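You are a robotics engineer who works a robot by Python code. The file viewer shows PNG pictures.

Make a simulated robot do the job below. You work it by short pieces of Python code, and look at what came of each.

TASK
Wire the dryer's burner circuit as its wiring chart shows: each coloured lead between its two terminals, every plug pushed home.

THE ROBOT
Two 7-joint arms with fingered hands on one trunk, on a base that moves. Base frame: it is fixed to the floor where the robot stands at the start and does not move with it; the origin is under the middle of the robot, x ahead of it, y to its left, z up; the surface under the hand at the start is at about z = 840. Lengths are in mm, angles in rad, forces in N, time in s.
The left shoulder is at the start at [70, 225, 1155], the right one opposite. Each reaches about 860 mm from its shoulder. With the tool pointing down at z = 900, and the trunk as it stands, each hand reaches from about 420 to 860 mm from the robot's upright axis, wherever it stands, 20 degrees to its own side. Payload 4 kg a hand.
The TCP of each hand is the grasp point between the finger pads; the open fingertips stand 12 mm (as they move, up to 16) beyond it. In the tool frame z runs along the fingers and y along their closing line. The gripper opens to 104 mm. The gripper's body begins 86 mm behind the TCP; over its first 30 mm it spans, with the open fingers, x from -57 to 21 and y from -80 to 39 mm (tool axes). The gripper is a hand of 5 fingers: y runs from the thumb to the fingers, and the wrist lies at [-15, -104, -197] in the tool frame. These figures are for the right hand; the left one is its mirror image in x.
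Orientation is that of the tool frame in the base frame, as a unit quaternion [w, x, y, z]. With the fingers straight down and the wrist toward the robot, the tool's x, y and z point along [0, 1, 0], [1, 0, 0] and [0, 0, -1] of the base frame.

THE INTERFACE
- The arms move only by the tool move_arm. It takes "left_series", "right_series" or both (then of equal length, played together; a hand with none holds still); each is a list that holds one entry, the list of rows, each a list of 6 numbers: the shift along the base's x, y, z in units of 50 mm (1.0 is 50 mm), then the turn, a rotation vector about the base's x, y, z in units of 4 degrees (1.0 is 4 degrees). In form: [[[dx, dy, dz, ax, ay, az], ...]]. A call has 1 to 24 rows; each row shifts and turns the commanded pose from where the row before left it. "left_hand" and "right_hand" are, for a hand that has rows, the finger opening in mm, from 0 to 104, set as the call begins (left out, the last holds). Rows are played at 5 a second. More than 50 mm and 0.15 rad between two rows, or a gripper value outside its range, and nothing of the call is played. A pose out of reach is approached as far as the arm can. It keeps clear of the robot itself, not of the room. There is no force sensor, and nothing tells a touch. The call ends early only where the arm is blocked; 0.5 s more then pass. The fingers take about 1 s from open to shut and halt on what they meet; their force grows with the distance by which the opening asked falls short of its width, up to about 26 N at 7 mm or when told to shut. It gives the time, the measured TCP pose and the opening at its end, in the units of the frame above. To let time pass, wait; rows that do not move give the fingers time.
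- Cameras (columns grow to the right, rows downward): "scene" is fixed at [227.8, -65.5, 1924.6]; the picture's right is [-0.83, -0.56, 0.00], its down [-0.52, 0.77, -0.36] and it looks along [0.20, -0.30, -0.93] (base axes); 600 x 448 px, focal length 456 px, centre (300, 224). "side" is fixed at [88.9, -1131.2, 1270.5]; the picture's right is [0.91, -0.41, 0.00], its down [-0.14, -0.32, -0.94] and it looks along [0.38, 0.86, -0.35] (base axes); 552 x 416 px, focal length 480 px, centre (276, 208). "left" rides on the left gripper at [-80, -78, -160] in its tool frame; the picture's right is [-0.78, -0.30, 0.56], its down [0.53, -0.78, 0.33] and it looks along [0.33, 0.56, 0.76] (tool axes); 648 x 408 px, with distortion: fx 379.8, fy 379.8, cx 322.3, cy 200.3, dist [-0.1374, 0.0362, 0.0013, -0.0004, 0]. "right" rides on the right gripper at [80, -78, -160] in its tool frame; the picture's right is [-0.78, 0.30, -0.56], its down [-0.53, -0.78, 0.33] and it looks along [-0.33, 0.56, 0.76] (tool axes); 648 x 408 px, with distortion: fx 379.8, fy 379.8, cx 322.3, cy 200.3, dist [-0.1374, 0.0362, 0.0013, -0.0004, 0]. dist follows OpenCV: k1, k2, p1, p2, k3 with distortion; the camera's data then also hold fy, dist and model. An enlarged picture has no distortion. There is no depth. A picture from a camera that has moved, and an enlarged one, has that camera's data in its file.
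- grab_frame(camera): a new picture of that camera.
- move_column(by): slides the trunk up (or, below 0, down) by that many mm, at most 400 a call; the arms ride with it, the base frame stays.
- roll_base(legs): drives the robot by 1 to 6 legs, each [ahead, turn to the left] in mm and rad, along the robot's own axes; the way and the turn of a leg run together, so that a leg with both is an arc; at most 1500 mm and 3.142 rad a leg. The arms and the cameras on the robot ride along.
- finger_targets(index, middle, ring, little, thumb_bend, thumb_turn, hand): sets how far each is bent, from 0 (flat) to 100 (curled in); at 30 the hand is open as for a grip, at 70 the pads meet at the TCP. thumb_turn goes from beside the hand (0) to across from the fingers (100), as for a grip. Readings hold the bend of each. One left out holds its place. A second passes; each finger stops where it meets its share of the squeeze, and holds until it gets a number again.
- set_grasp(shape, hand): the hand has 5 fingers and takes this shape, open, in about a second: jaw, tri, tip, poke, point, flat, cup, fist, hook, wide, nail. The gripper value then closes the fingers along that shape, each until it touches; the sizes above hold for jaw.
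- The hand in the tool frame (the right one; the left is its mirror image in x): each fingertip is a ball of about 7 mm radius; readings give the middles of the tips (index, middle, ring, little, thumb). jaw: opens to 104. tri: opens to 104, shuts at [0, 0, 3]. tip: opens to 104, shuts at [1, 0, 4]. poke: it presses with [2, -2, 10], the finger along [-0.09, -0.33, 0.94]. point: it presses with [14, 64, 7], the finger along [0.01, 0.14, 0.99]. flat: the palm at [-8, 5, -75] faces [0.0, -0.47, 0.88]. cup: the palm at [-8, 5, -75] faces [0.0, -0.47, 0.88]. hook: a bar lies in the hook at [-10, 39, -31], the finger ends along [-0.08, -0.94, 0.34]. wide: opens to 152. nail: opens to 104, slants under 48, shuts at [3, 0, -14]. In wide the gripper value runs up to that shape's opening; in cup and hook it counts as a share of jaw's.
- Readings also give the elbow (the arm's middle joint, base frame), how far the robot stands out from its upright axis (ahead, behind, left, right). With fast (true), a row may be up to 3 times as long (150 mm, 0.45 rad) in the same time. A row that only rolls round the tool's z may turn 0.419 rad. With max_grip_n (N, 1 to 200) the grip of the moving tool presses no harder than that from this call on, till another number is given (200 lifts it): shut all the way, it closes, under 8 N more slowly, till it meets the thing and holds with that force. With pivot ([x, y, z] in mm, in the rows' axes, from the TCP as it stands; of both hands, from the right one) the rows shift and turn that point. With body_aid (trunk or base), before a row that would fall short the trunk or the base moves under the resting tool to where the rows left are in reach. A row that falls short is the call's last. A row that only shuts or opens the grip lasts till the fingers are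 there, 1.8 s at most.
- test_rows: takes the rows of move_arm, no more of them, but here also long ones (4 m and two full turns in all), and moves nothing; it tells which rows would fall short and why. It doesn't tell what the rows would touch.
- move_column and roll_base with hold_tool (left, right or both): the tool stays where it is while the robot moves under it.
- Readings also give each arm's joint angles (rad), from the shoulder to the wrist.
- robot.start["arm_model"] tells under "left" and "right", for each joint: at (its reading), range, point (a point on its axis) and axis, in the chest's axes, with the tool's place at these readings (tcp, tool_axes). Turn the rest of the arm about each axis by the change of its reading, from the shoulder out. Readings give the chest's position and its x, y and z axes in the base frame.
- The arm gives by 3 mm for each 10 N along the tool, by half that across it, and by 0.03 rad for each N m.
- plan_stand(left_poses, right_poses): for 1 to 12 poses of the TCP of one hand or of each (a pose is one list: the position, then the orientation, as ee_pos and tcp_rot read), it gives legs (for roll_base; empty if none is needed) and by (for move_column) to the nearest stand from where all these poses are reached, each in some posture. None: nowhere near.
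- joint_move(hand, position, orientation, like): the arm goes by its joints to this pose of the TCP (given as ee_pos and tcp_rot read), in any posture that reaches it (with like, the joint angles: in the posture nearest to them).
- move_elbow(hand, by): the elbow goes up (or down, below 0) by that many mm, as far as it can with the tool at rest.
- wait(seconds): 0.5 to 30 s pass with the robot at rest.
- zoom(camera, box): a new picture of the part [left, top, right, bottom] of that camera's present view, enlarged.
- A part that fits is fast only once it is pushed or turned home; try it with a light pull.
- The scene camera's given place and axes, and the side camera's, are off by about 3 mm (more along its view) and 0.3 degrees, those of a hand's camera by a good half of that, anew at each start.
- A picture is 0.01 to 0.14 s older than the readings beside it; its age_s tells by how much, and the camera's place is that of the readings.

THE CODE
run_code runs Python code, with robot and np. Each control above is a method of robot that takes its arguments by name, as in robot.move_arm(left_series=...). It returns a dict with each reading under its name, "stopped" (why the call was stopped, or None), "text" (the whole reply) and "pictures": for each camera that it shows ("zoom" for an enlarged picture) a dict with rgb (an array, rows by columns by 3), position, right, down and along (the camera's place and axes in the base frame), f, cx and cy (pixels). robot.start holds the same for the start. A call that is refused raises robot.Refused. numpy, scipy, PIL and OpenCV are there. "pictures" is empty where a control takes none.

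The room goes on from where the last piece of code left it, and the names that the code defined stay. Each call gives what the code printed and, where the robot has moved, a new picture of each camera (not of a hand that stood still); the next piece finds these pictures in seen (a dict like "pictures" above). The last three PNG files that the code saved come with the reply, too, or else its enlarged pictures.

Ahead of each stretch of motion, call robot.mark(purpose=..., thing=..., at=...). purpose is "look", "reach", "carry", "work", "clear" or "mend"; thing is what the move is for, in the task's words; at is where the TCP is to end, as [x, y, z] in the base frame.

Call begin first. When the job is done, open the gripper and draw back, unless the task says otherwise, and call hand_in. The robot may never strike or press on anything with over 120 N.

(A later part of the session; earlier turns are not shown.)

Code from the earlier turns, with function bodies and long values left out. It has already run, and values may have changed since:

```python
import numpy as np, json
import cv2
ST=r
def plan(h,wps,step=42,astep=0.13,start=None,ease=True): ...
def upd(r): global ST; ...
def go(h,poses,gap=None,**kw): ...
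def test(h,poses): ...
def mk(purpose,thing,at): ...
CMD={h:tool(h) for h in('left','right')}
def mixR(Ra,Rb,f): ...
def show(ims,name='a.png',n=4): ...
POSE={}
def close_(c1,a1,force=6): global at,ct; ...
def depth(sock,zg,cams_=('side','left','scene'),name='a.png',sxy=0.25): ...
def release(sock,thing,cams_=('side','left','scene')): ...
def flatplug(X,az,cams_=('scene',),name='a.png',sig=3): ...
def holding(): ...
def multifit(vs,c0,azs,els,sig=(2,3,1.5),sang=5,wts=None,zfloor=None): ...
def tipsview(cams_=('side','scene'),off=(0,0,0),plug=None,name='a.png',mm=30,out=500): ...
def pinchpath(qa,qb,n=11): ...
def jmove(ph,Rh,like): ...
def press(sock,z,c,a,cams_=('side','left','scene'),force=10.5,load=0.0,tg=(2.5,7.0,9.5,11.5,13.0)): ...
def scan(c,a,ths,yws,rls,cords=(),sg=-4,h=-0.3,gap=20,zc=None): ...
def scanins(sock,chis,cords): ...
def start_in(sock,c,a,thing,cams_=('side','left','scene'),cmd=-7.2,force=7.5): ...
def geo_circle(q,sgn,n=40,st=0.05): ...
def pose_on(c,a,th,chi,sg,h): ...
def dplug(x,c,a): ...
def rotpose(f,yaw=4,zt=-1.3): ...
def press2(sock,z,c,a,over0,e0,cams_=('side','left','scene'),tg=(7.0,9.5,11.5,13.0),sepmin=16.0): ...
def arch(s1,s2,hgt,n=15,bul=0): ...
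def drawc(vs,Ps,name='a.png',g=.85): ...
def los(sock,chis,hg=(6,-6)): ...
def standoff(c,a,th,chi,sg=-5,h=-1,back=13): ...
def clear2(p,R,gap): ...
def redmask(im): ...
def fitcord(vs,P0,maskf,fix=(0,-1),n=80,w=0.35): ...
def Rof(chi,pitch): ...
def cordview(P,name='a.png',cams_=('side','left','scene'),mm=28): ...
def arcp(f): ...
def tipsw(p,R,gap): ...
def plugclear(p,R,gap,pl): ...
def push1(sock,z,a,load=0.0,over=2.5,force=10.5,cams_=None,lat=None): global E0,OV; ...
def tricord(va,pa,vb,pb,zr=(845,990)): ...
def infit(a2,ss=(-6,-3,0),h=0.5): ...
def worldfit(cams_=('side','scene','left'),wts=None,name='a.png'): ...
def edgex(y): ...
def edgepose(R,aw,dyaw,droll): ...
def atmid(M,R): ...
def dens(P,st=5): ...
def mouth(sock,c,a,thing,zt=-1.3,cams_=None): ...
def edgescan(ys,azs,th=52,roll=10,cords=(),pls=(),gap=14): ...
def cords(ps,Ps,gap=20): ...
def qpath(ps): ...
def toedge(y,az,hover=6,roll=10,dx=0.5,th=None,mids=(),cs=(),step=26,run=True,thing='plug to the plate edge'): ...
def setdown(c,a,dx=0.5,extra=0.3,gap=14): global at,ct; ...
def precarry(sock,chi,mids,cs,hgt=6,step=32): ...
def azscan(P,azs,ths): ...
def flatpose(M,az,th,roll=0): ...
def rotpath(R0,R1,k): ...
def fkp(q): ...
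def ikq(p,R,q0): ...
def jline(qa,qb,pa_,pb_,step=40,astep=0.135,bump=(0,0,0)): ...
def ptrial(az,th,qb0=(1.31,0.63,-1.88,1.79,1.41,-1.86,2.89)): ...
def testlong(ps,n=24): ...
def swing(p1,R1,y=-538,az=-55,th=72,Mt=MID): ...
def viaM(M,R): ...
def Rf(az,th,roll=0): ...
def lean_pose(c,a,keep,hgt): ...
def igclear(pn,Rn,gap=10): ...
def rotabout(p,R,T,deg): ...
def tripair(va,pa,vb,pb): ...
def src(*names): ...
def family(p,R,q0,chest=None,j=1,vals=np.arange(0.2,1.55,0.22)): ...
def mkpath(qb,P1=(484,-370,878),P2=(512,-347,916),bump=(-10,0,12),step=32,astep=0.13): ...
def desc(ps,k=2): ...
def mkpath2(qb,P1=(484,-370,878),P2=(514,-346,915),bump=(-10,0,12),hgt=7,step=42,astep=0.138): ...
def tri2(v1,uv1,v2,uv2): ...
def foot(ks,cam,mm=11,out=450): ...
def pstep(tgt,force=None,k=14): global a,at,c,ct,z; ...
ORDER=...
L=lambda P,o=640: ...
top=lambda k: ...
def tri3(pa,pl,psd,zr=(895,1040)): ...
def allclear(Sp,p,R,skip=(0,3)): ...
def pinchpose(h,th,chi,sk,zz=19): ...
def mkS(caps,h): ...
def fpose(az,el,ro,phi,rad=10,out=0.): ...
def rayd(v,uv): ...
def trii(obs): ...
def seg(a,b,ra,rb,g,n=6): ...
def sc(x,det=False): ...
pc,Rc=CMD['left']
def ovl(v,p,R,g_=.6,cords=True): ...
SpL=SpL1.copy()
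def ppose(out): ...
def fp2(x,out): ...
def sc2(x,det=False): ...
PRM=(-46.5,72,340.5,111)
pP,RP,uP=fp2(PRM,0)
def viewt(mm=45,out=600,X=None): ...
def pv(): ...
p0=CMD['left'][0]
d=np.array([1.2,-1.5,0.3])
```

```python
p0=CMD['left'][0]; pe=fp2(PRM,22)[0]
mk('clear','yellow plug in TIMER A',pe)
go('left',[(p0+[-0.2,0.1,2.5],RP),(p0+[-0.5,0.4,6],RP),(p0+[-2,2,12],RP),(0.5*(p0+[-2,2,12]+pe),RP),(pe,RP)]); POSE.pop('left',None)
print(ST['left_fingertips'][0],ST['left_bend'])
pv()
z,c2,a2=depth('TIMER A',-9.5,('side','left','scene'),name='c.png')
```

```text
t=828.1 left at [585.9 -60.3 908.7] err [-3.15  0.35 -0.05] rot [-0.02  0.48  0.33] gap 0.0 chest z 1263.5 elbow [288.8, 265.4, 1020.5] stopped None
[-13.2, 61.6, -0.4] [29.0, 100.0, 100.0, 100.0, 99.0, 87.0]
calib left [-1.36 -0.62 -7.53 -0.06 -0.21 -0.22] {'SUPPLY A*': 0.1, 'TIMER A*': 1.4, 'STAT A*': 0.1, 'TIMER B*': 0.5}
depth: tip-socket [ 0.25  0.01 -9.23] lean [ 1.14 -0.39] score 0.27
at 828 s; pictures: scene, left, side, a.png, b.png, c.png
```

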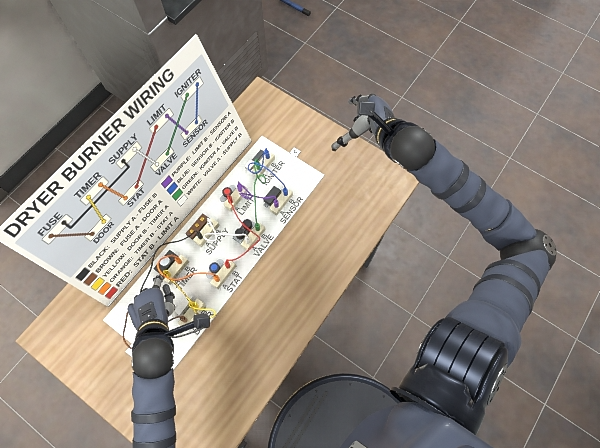

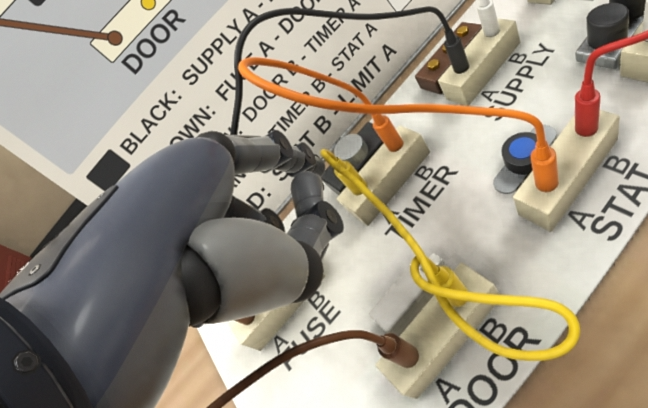

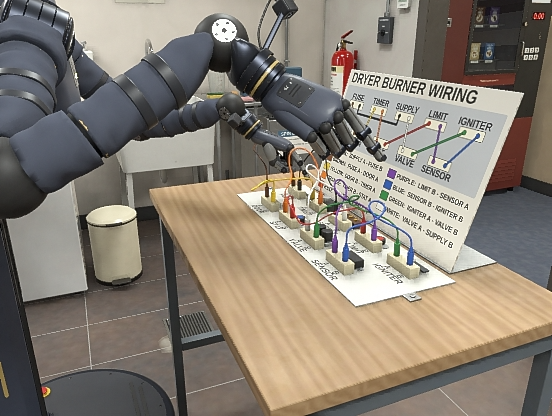

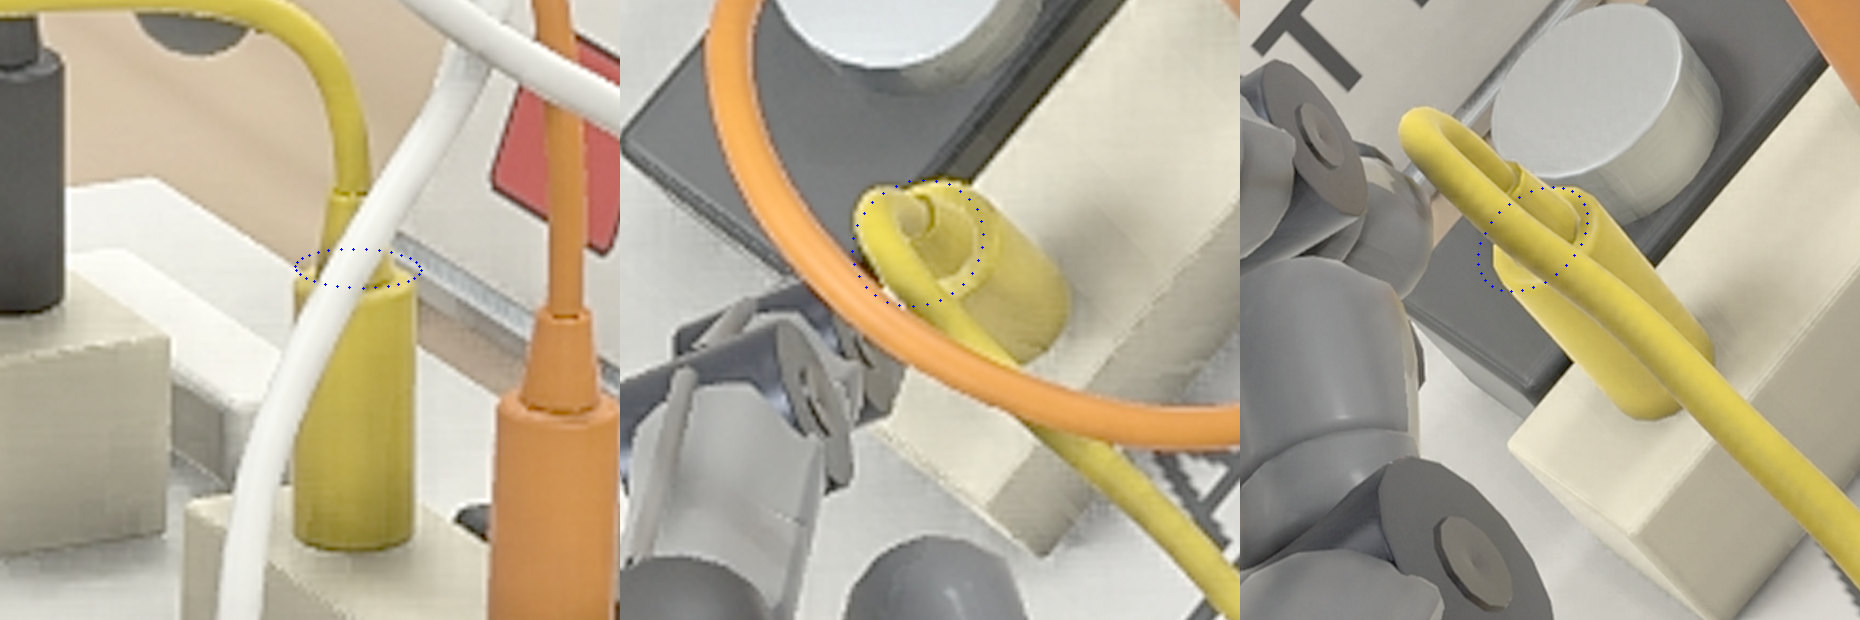

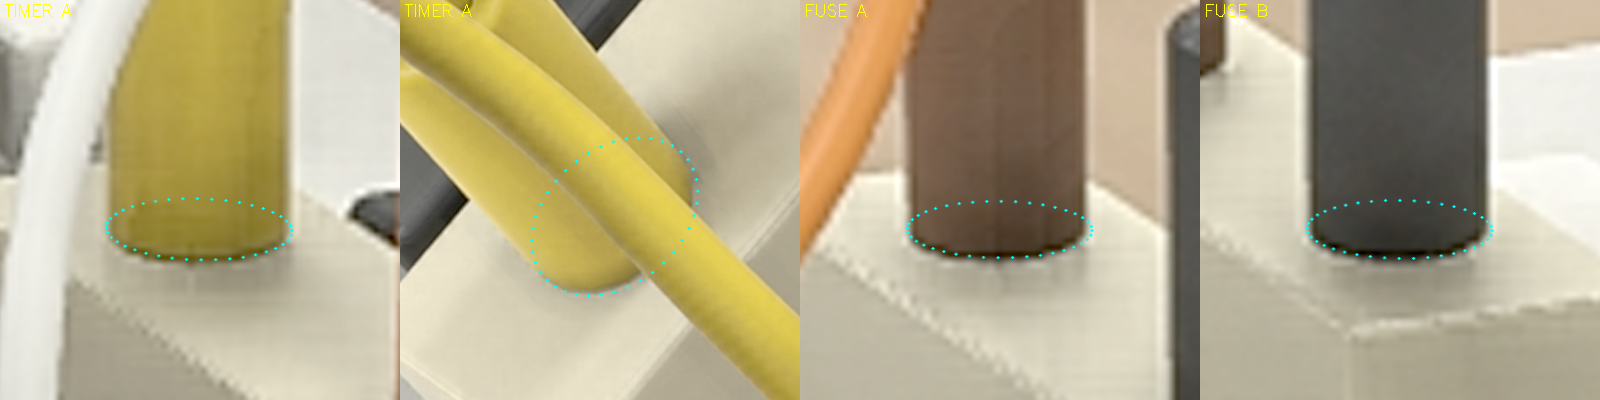

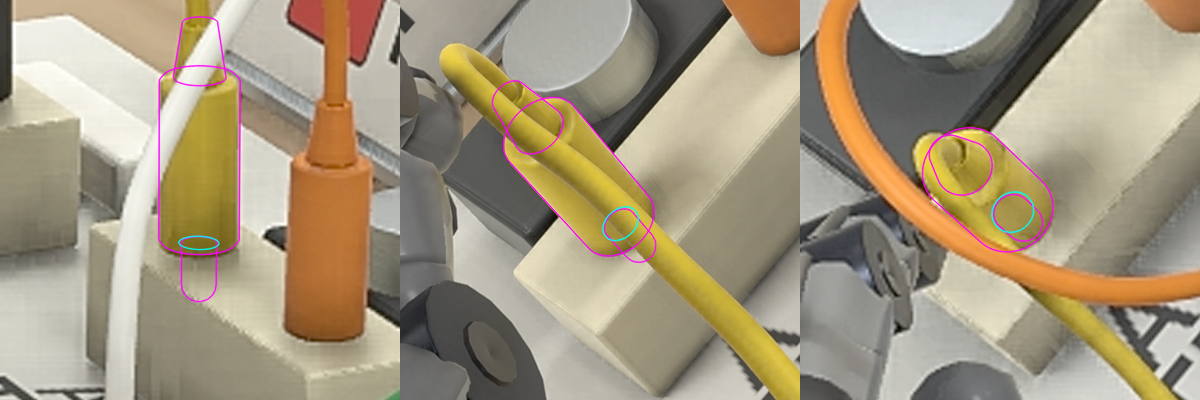

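```python
pEnd=np.array([455,150,1040.])
wps=[(fp2(PRM,75)[0],RP,18),(fp2(PRM,145)[0],RP,30),(np.array([505,60,1040.]),mixR(RP,Rc,.2)),(pEnd,mixR(RP,Rc,.5))]
P3=plan('left',wps)
print([min(v[0] for v in allclear(SpL,p_,R_).values()) for p_,R_ in P3]); print(test('left',P3)[:80])
mk('clear','yellow plug in TIMER A',pEnd)
go('left',P3); POSE.pop('left',None)
r=robot.set_grasp(shape='jaw',hand='left'); upd(r); print(r['left_finger_gap'],r['right_finger_gap'])
show(foot(ORDER,'side',13,320),'a.png',n=6)
```

```text
[5.6, 6.5, 5.4, 7.4, 12.6, 28.4, 53.6, 67.4, 66.8, 63.6, 76.5, 93.3, 99.0]
every row is in reach
left fingertips at the last pose, as now bent (base frame)
t=831.2 left at [ 455.1  149.  1039.7] err [ 0.1 -1.  -0.3] rot [0.09 0.23 0.16] gap 0.0 chest z 1263.3 elbow [153.4, 462.6, 1050.2] stopped None
93.3 98.8
at 832 s; pictures: scene, left, side, a.png
```

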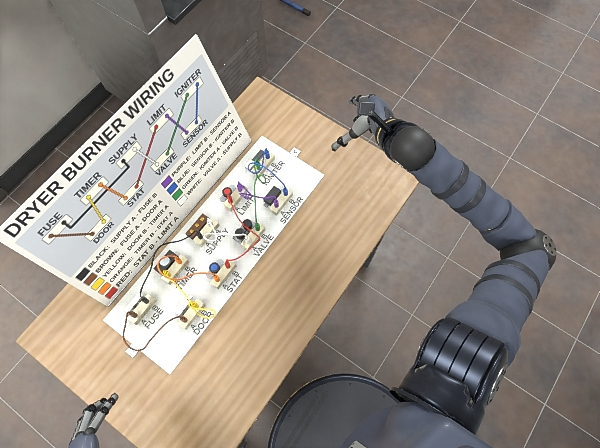

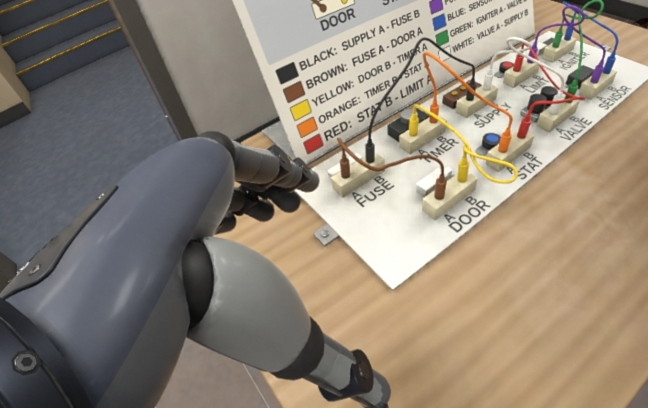

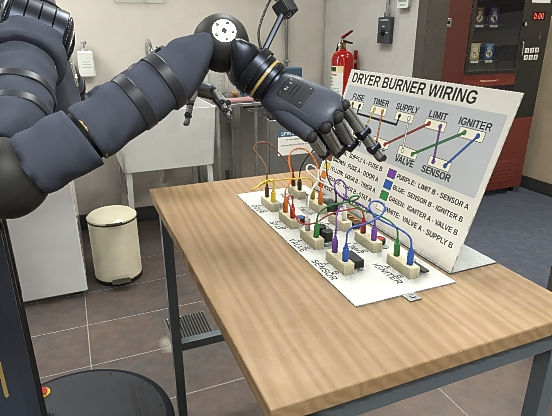

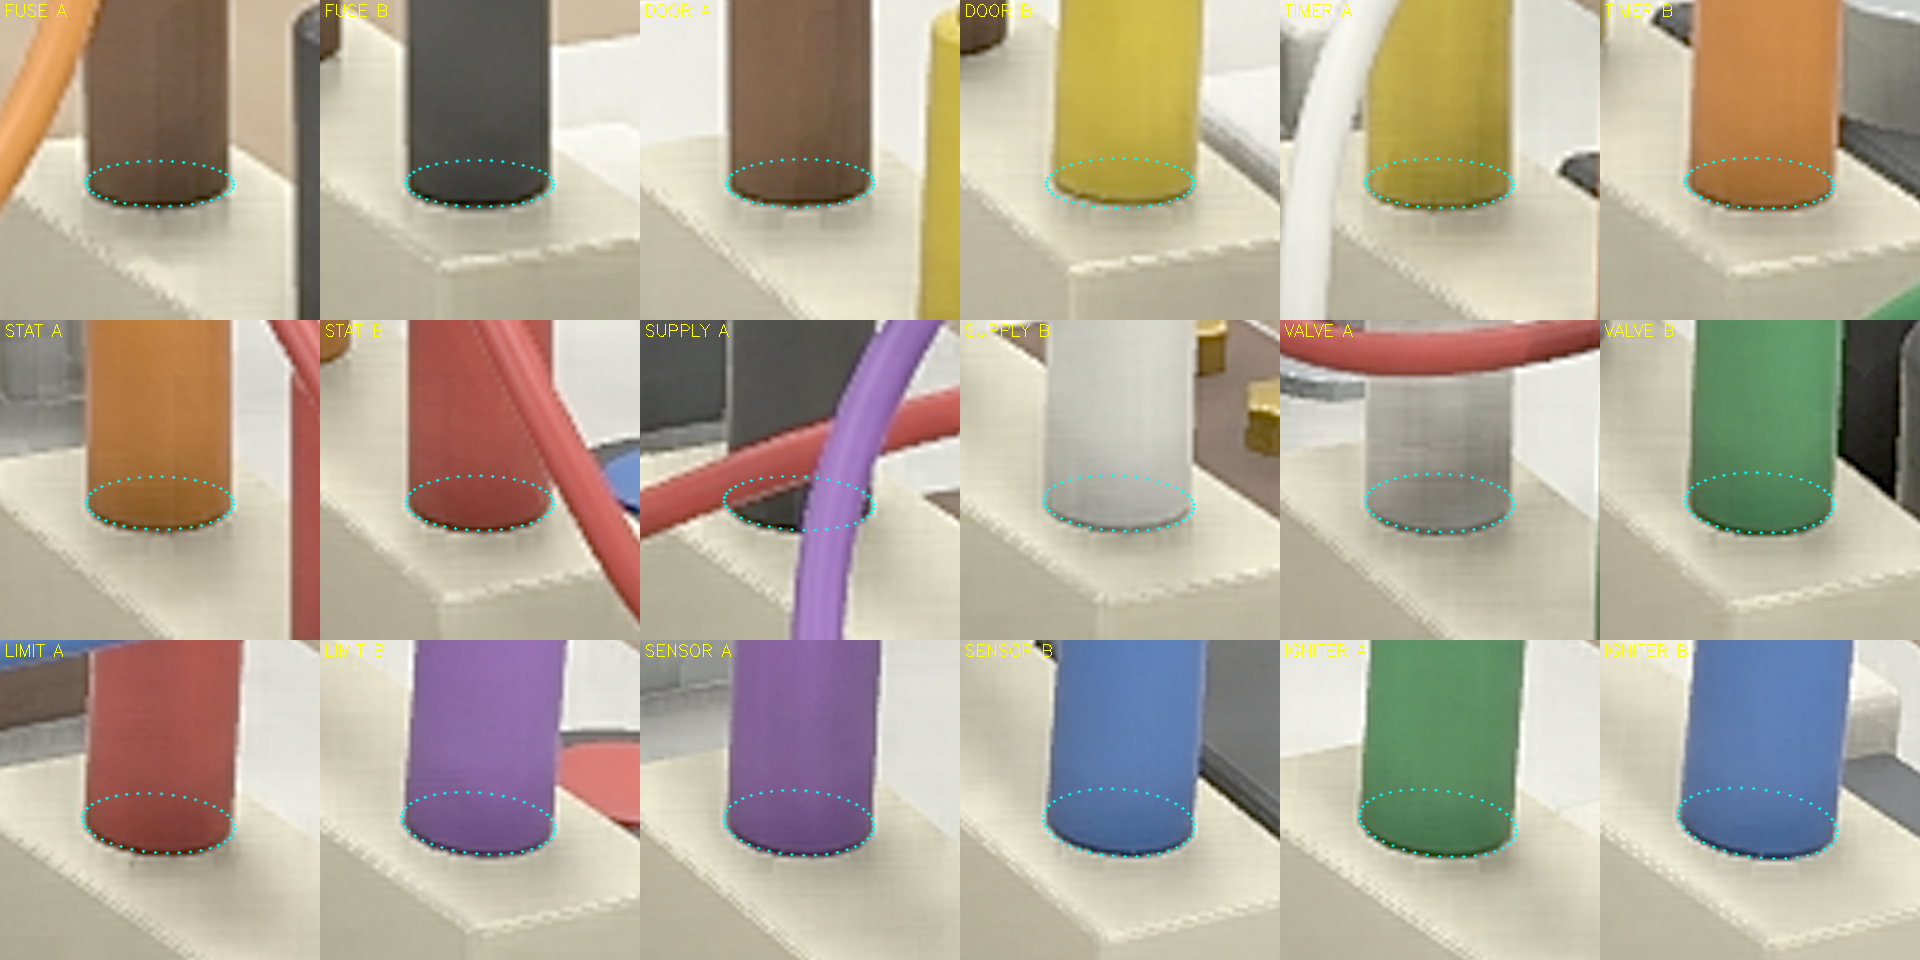

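```python
from PIL import Image
a=robot.zoom(camera='scene',box=[50,120,260,310])['pictures']['zoom']['rgb']
b=robot.zoom(camera='scene',box=[100,215,260,375])['pictures']['zoom']['rgb']
c=robot.zoom(camera='scene',box=[180,125,335,280])['pictures']['zoom']['rgb']
def rs(x,h=640): return cv2.resize(x,(int(x.shape[1]*h/x.shape[0]),h),interpolation=cv2.INTER_CUBIC)
Image.fromarray(rs(a,900)).save('a.png')
Image.fromarray(np.hstack([rs(b,700),rs(c,700)])).save('b.png')
```

```text
at 832 s; pictures: a.png, b.png
```

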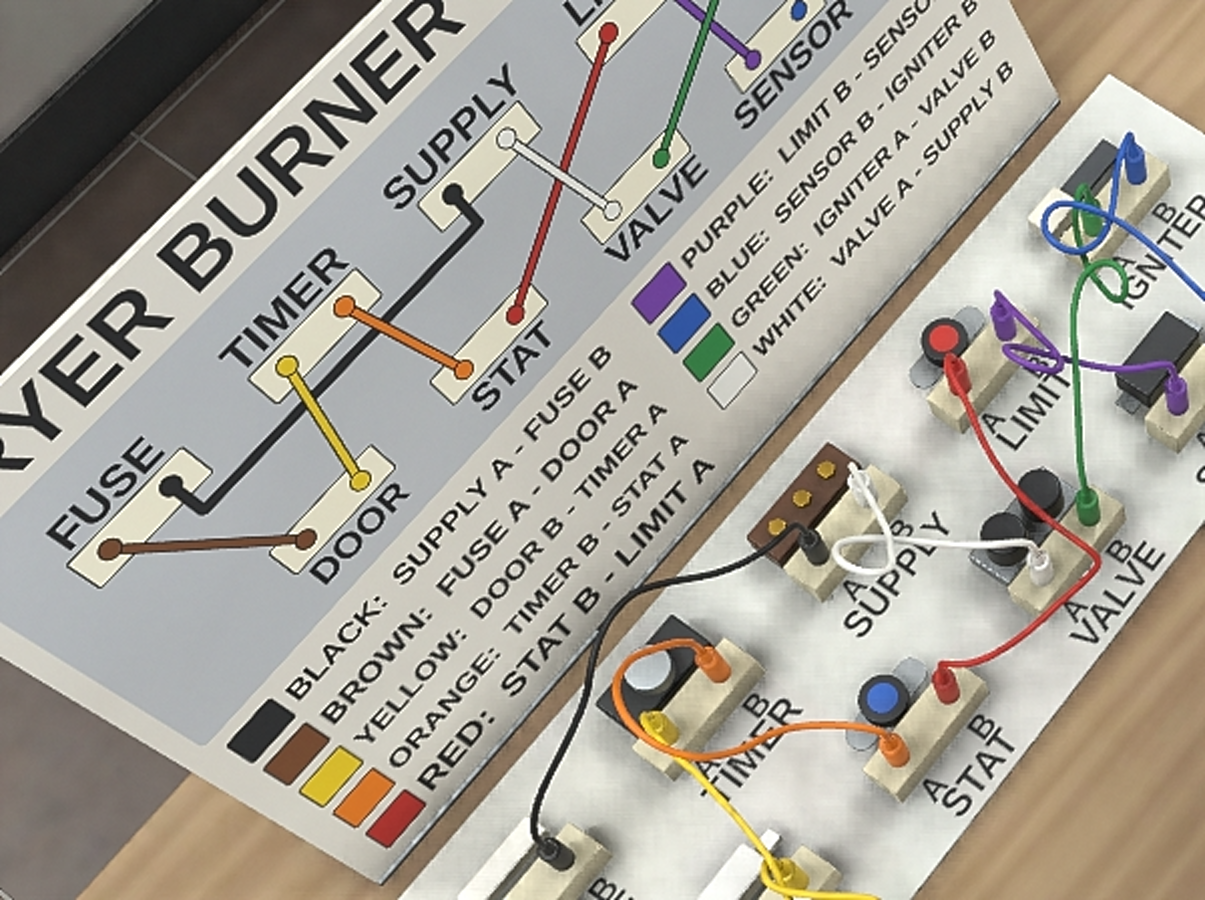

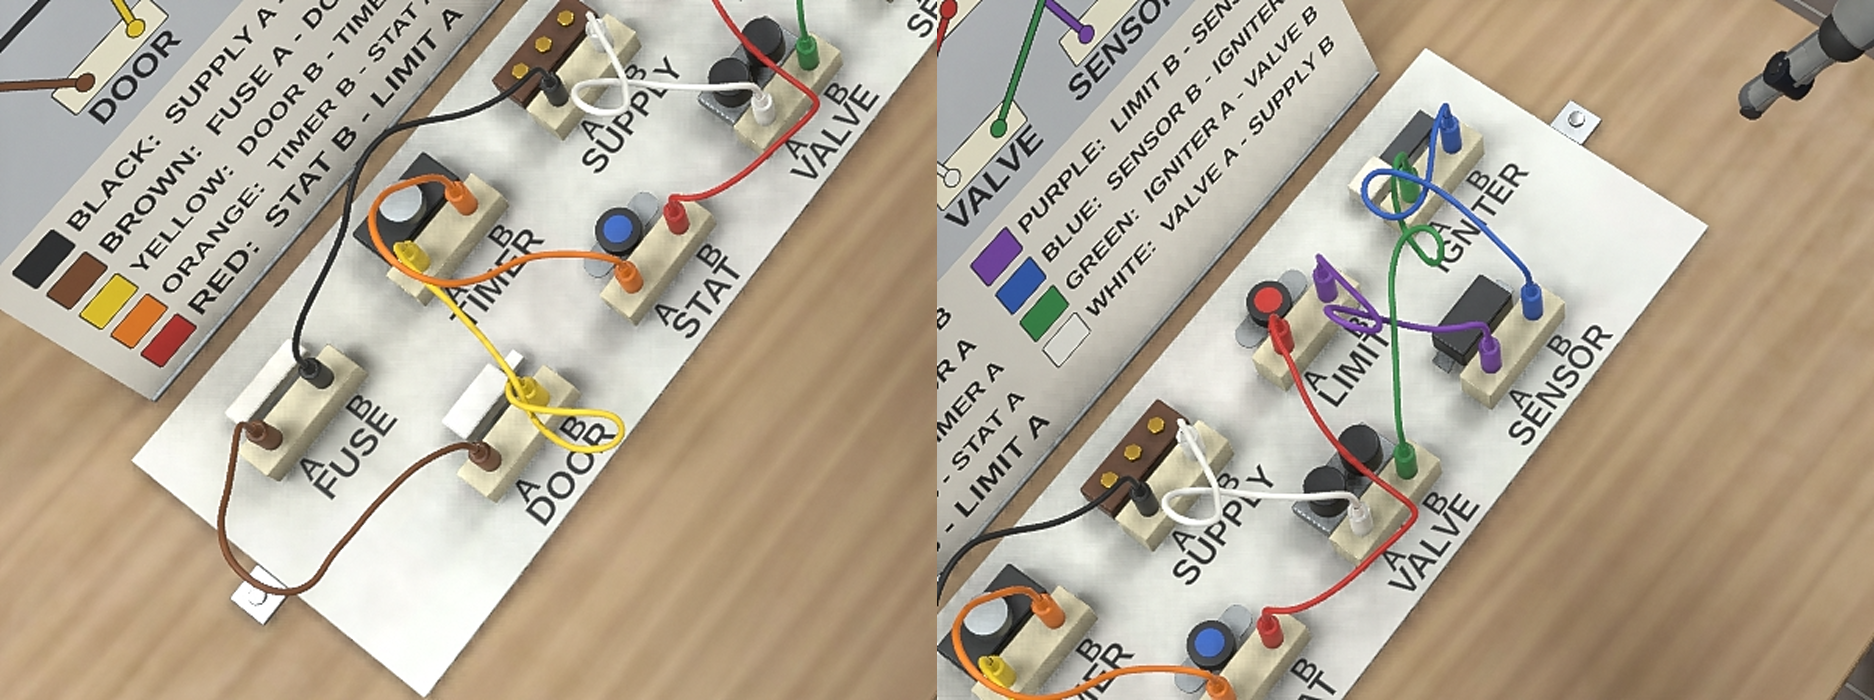

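Request:
hand_in()

```text
Handed in.
```

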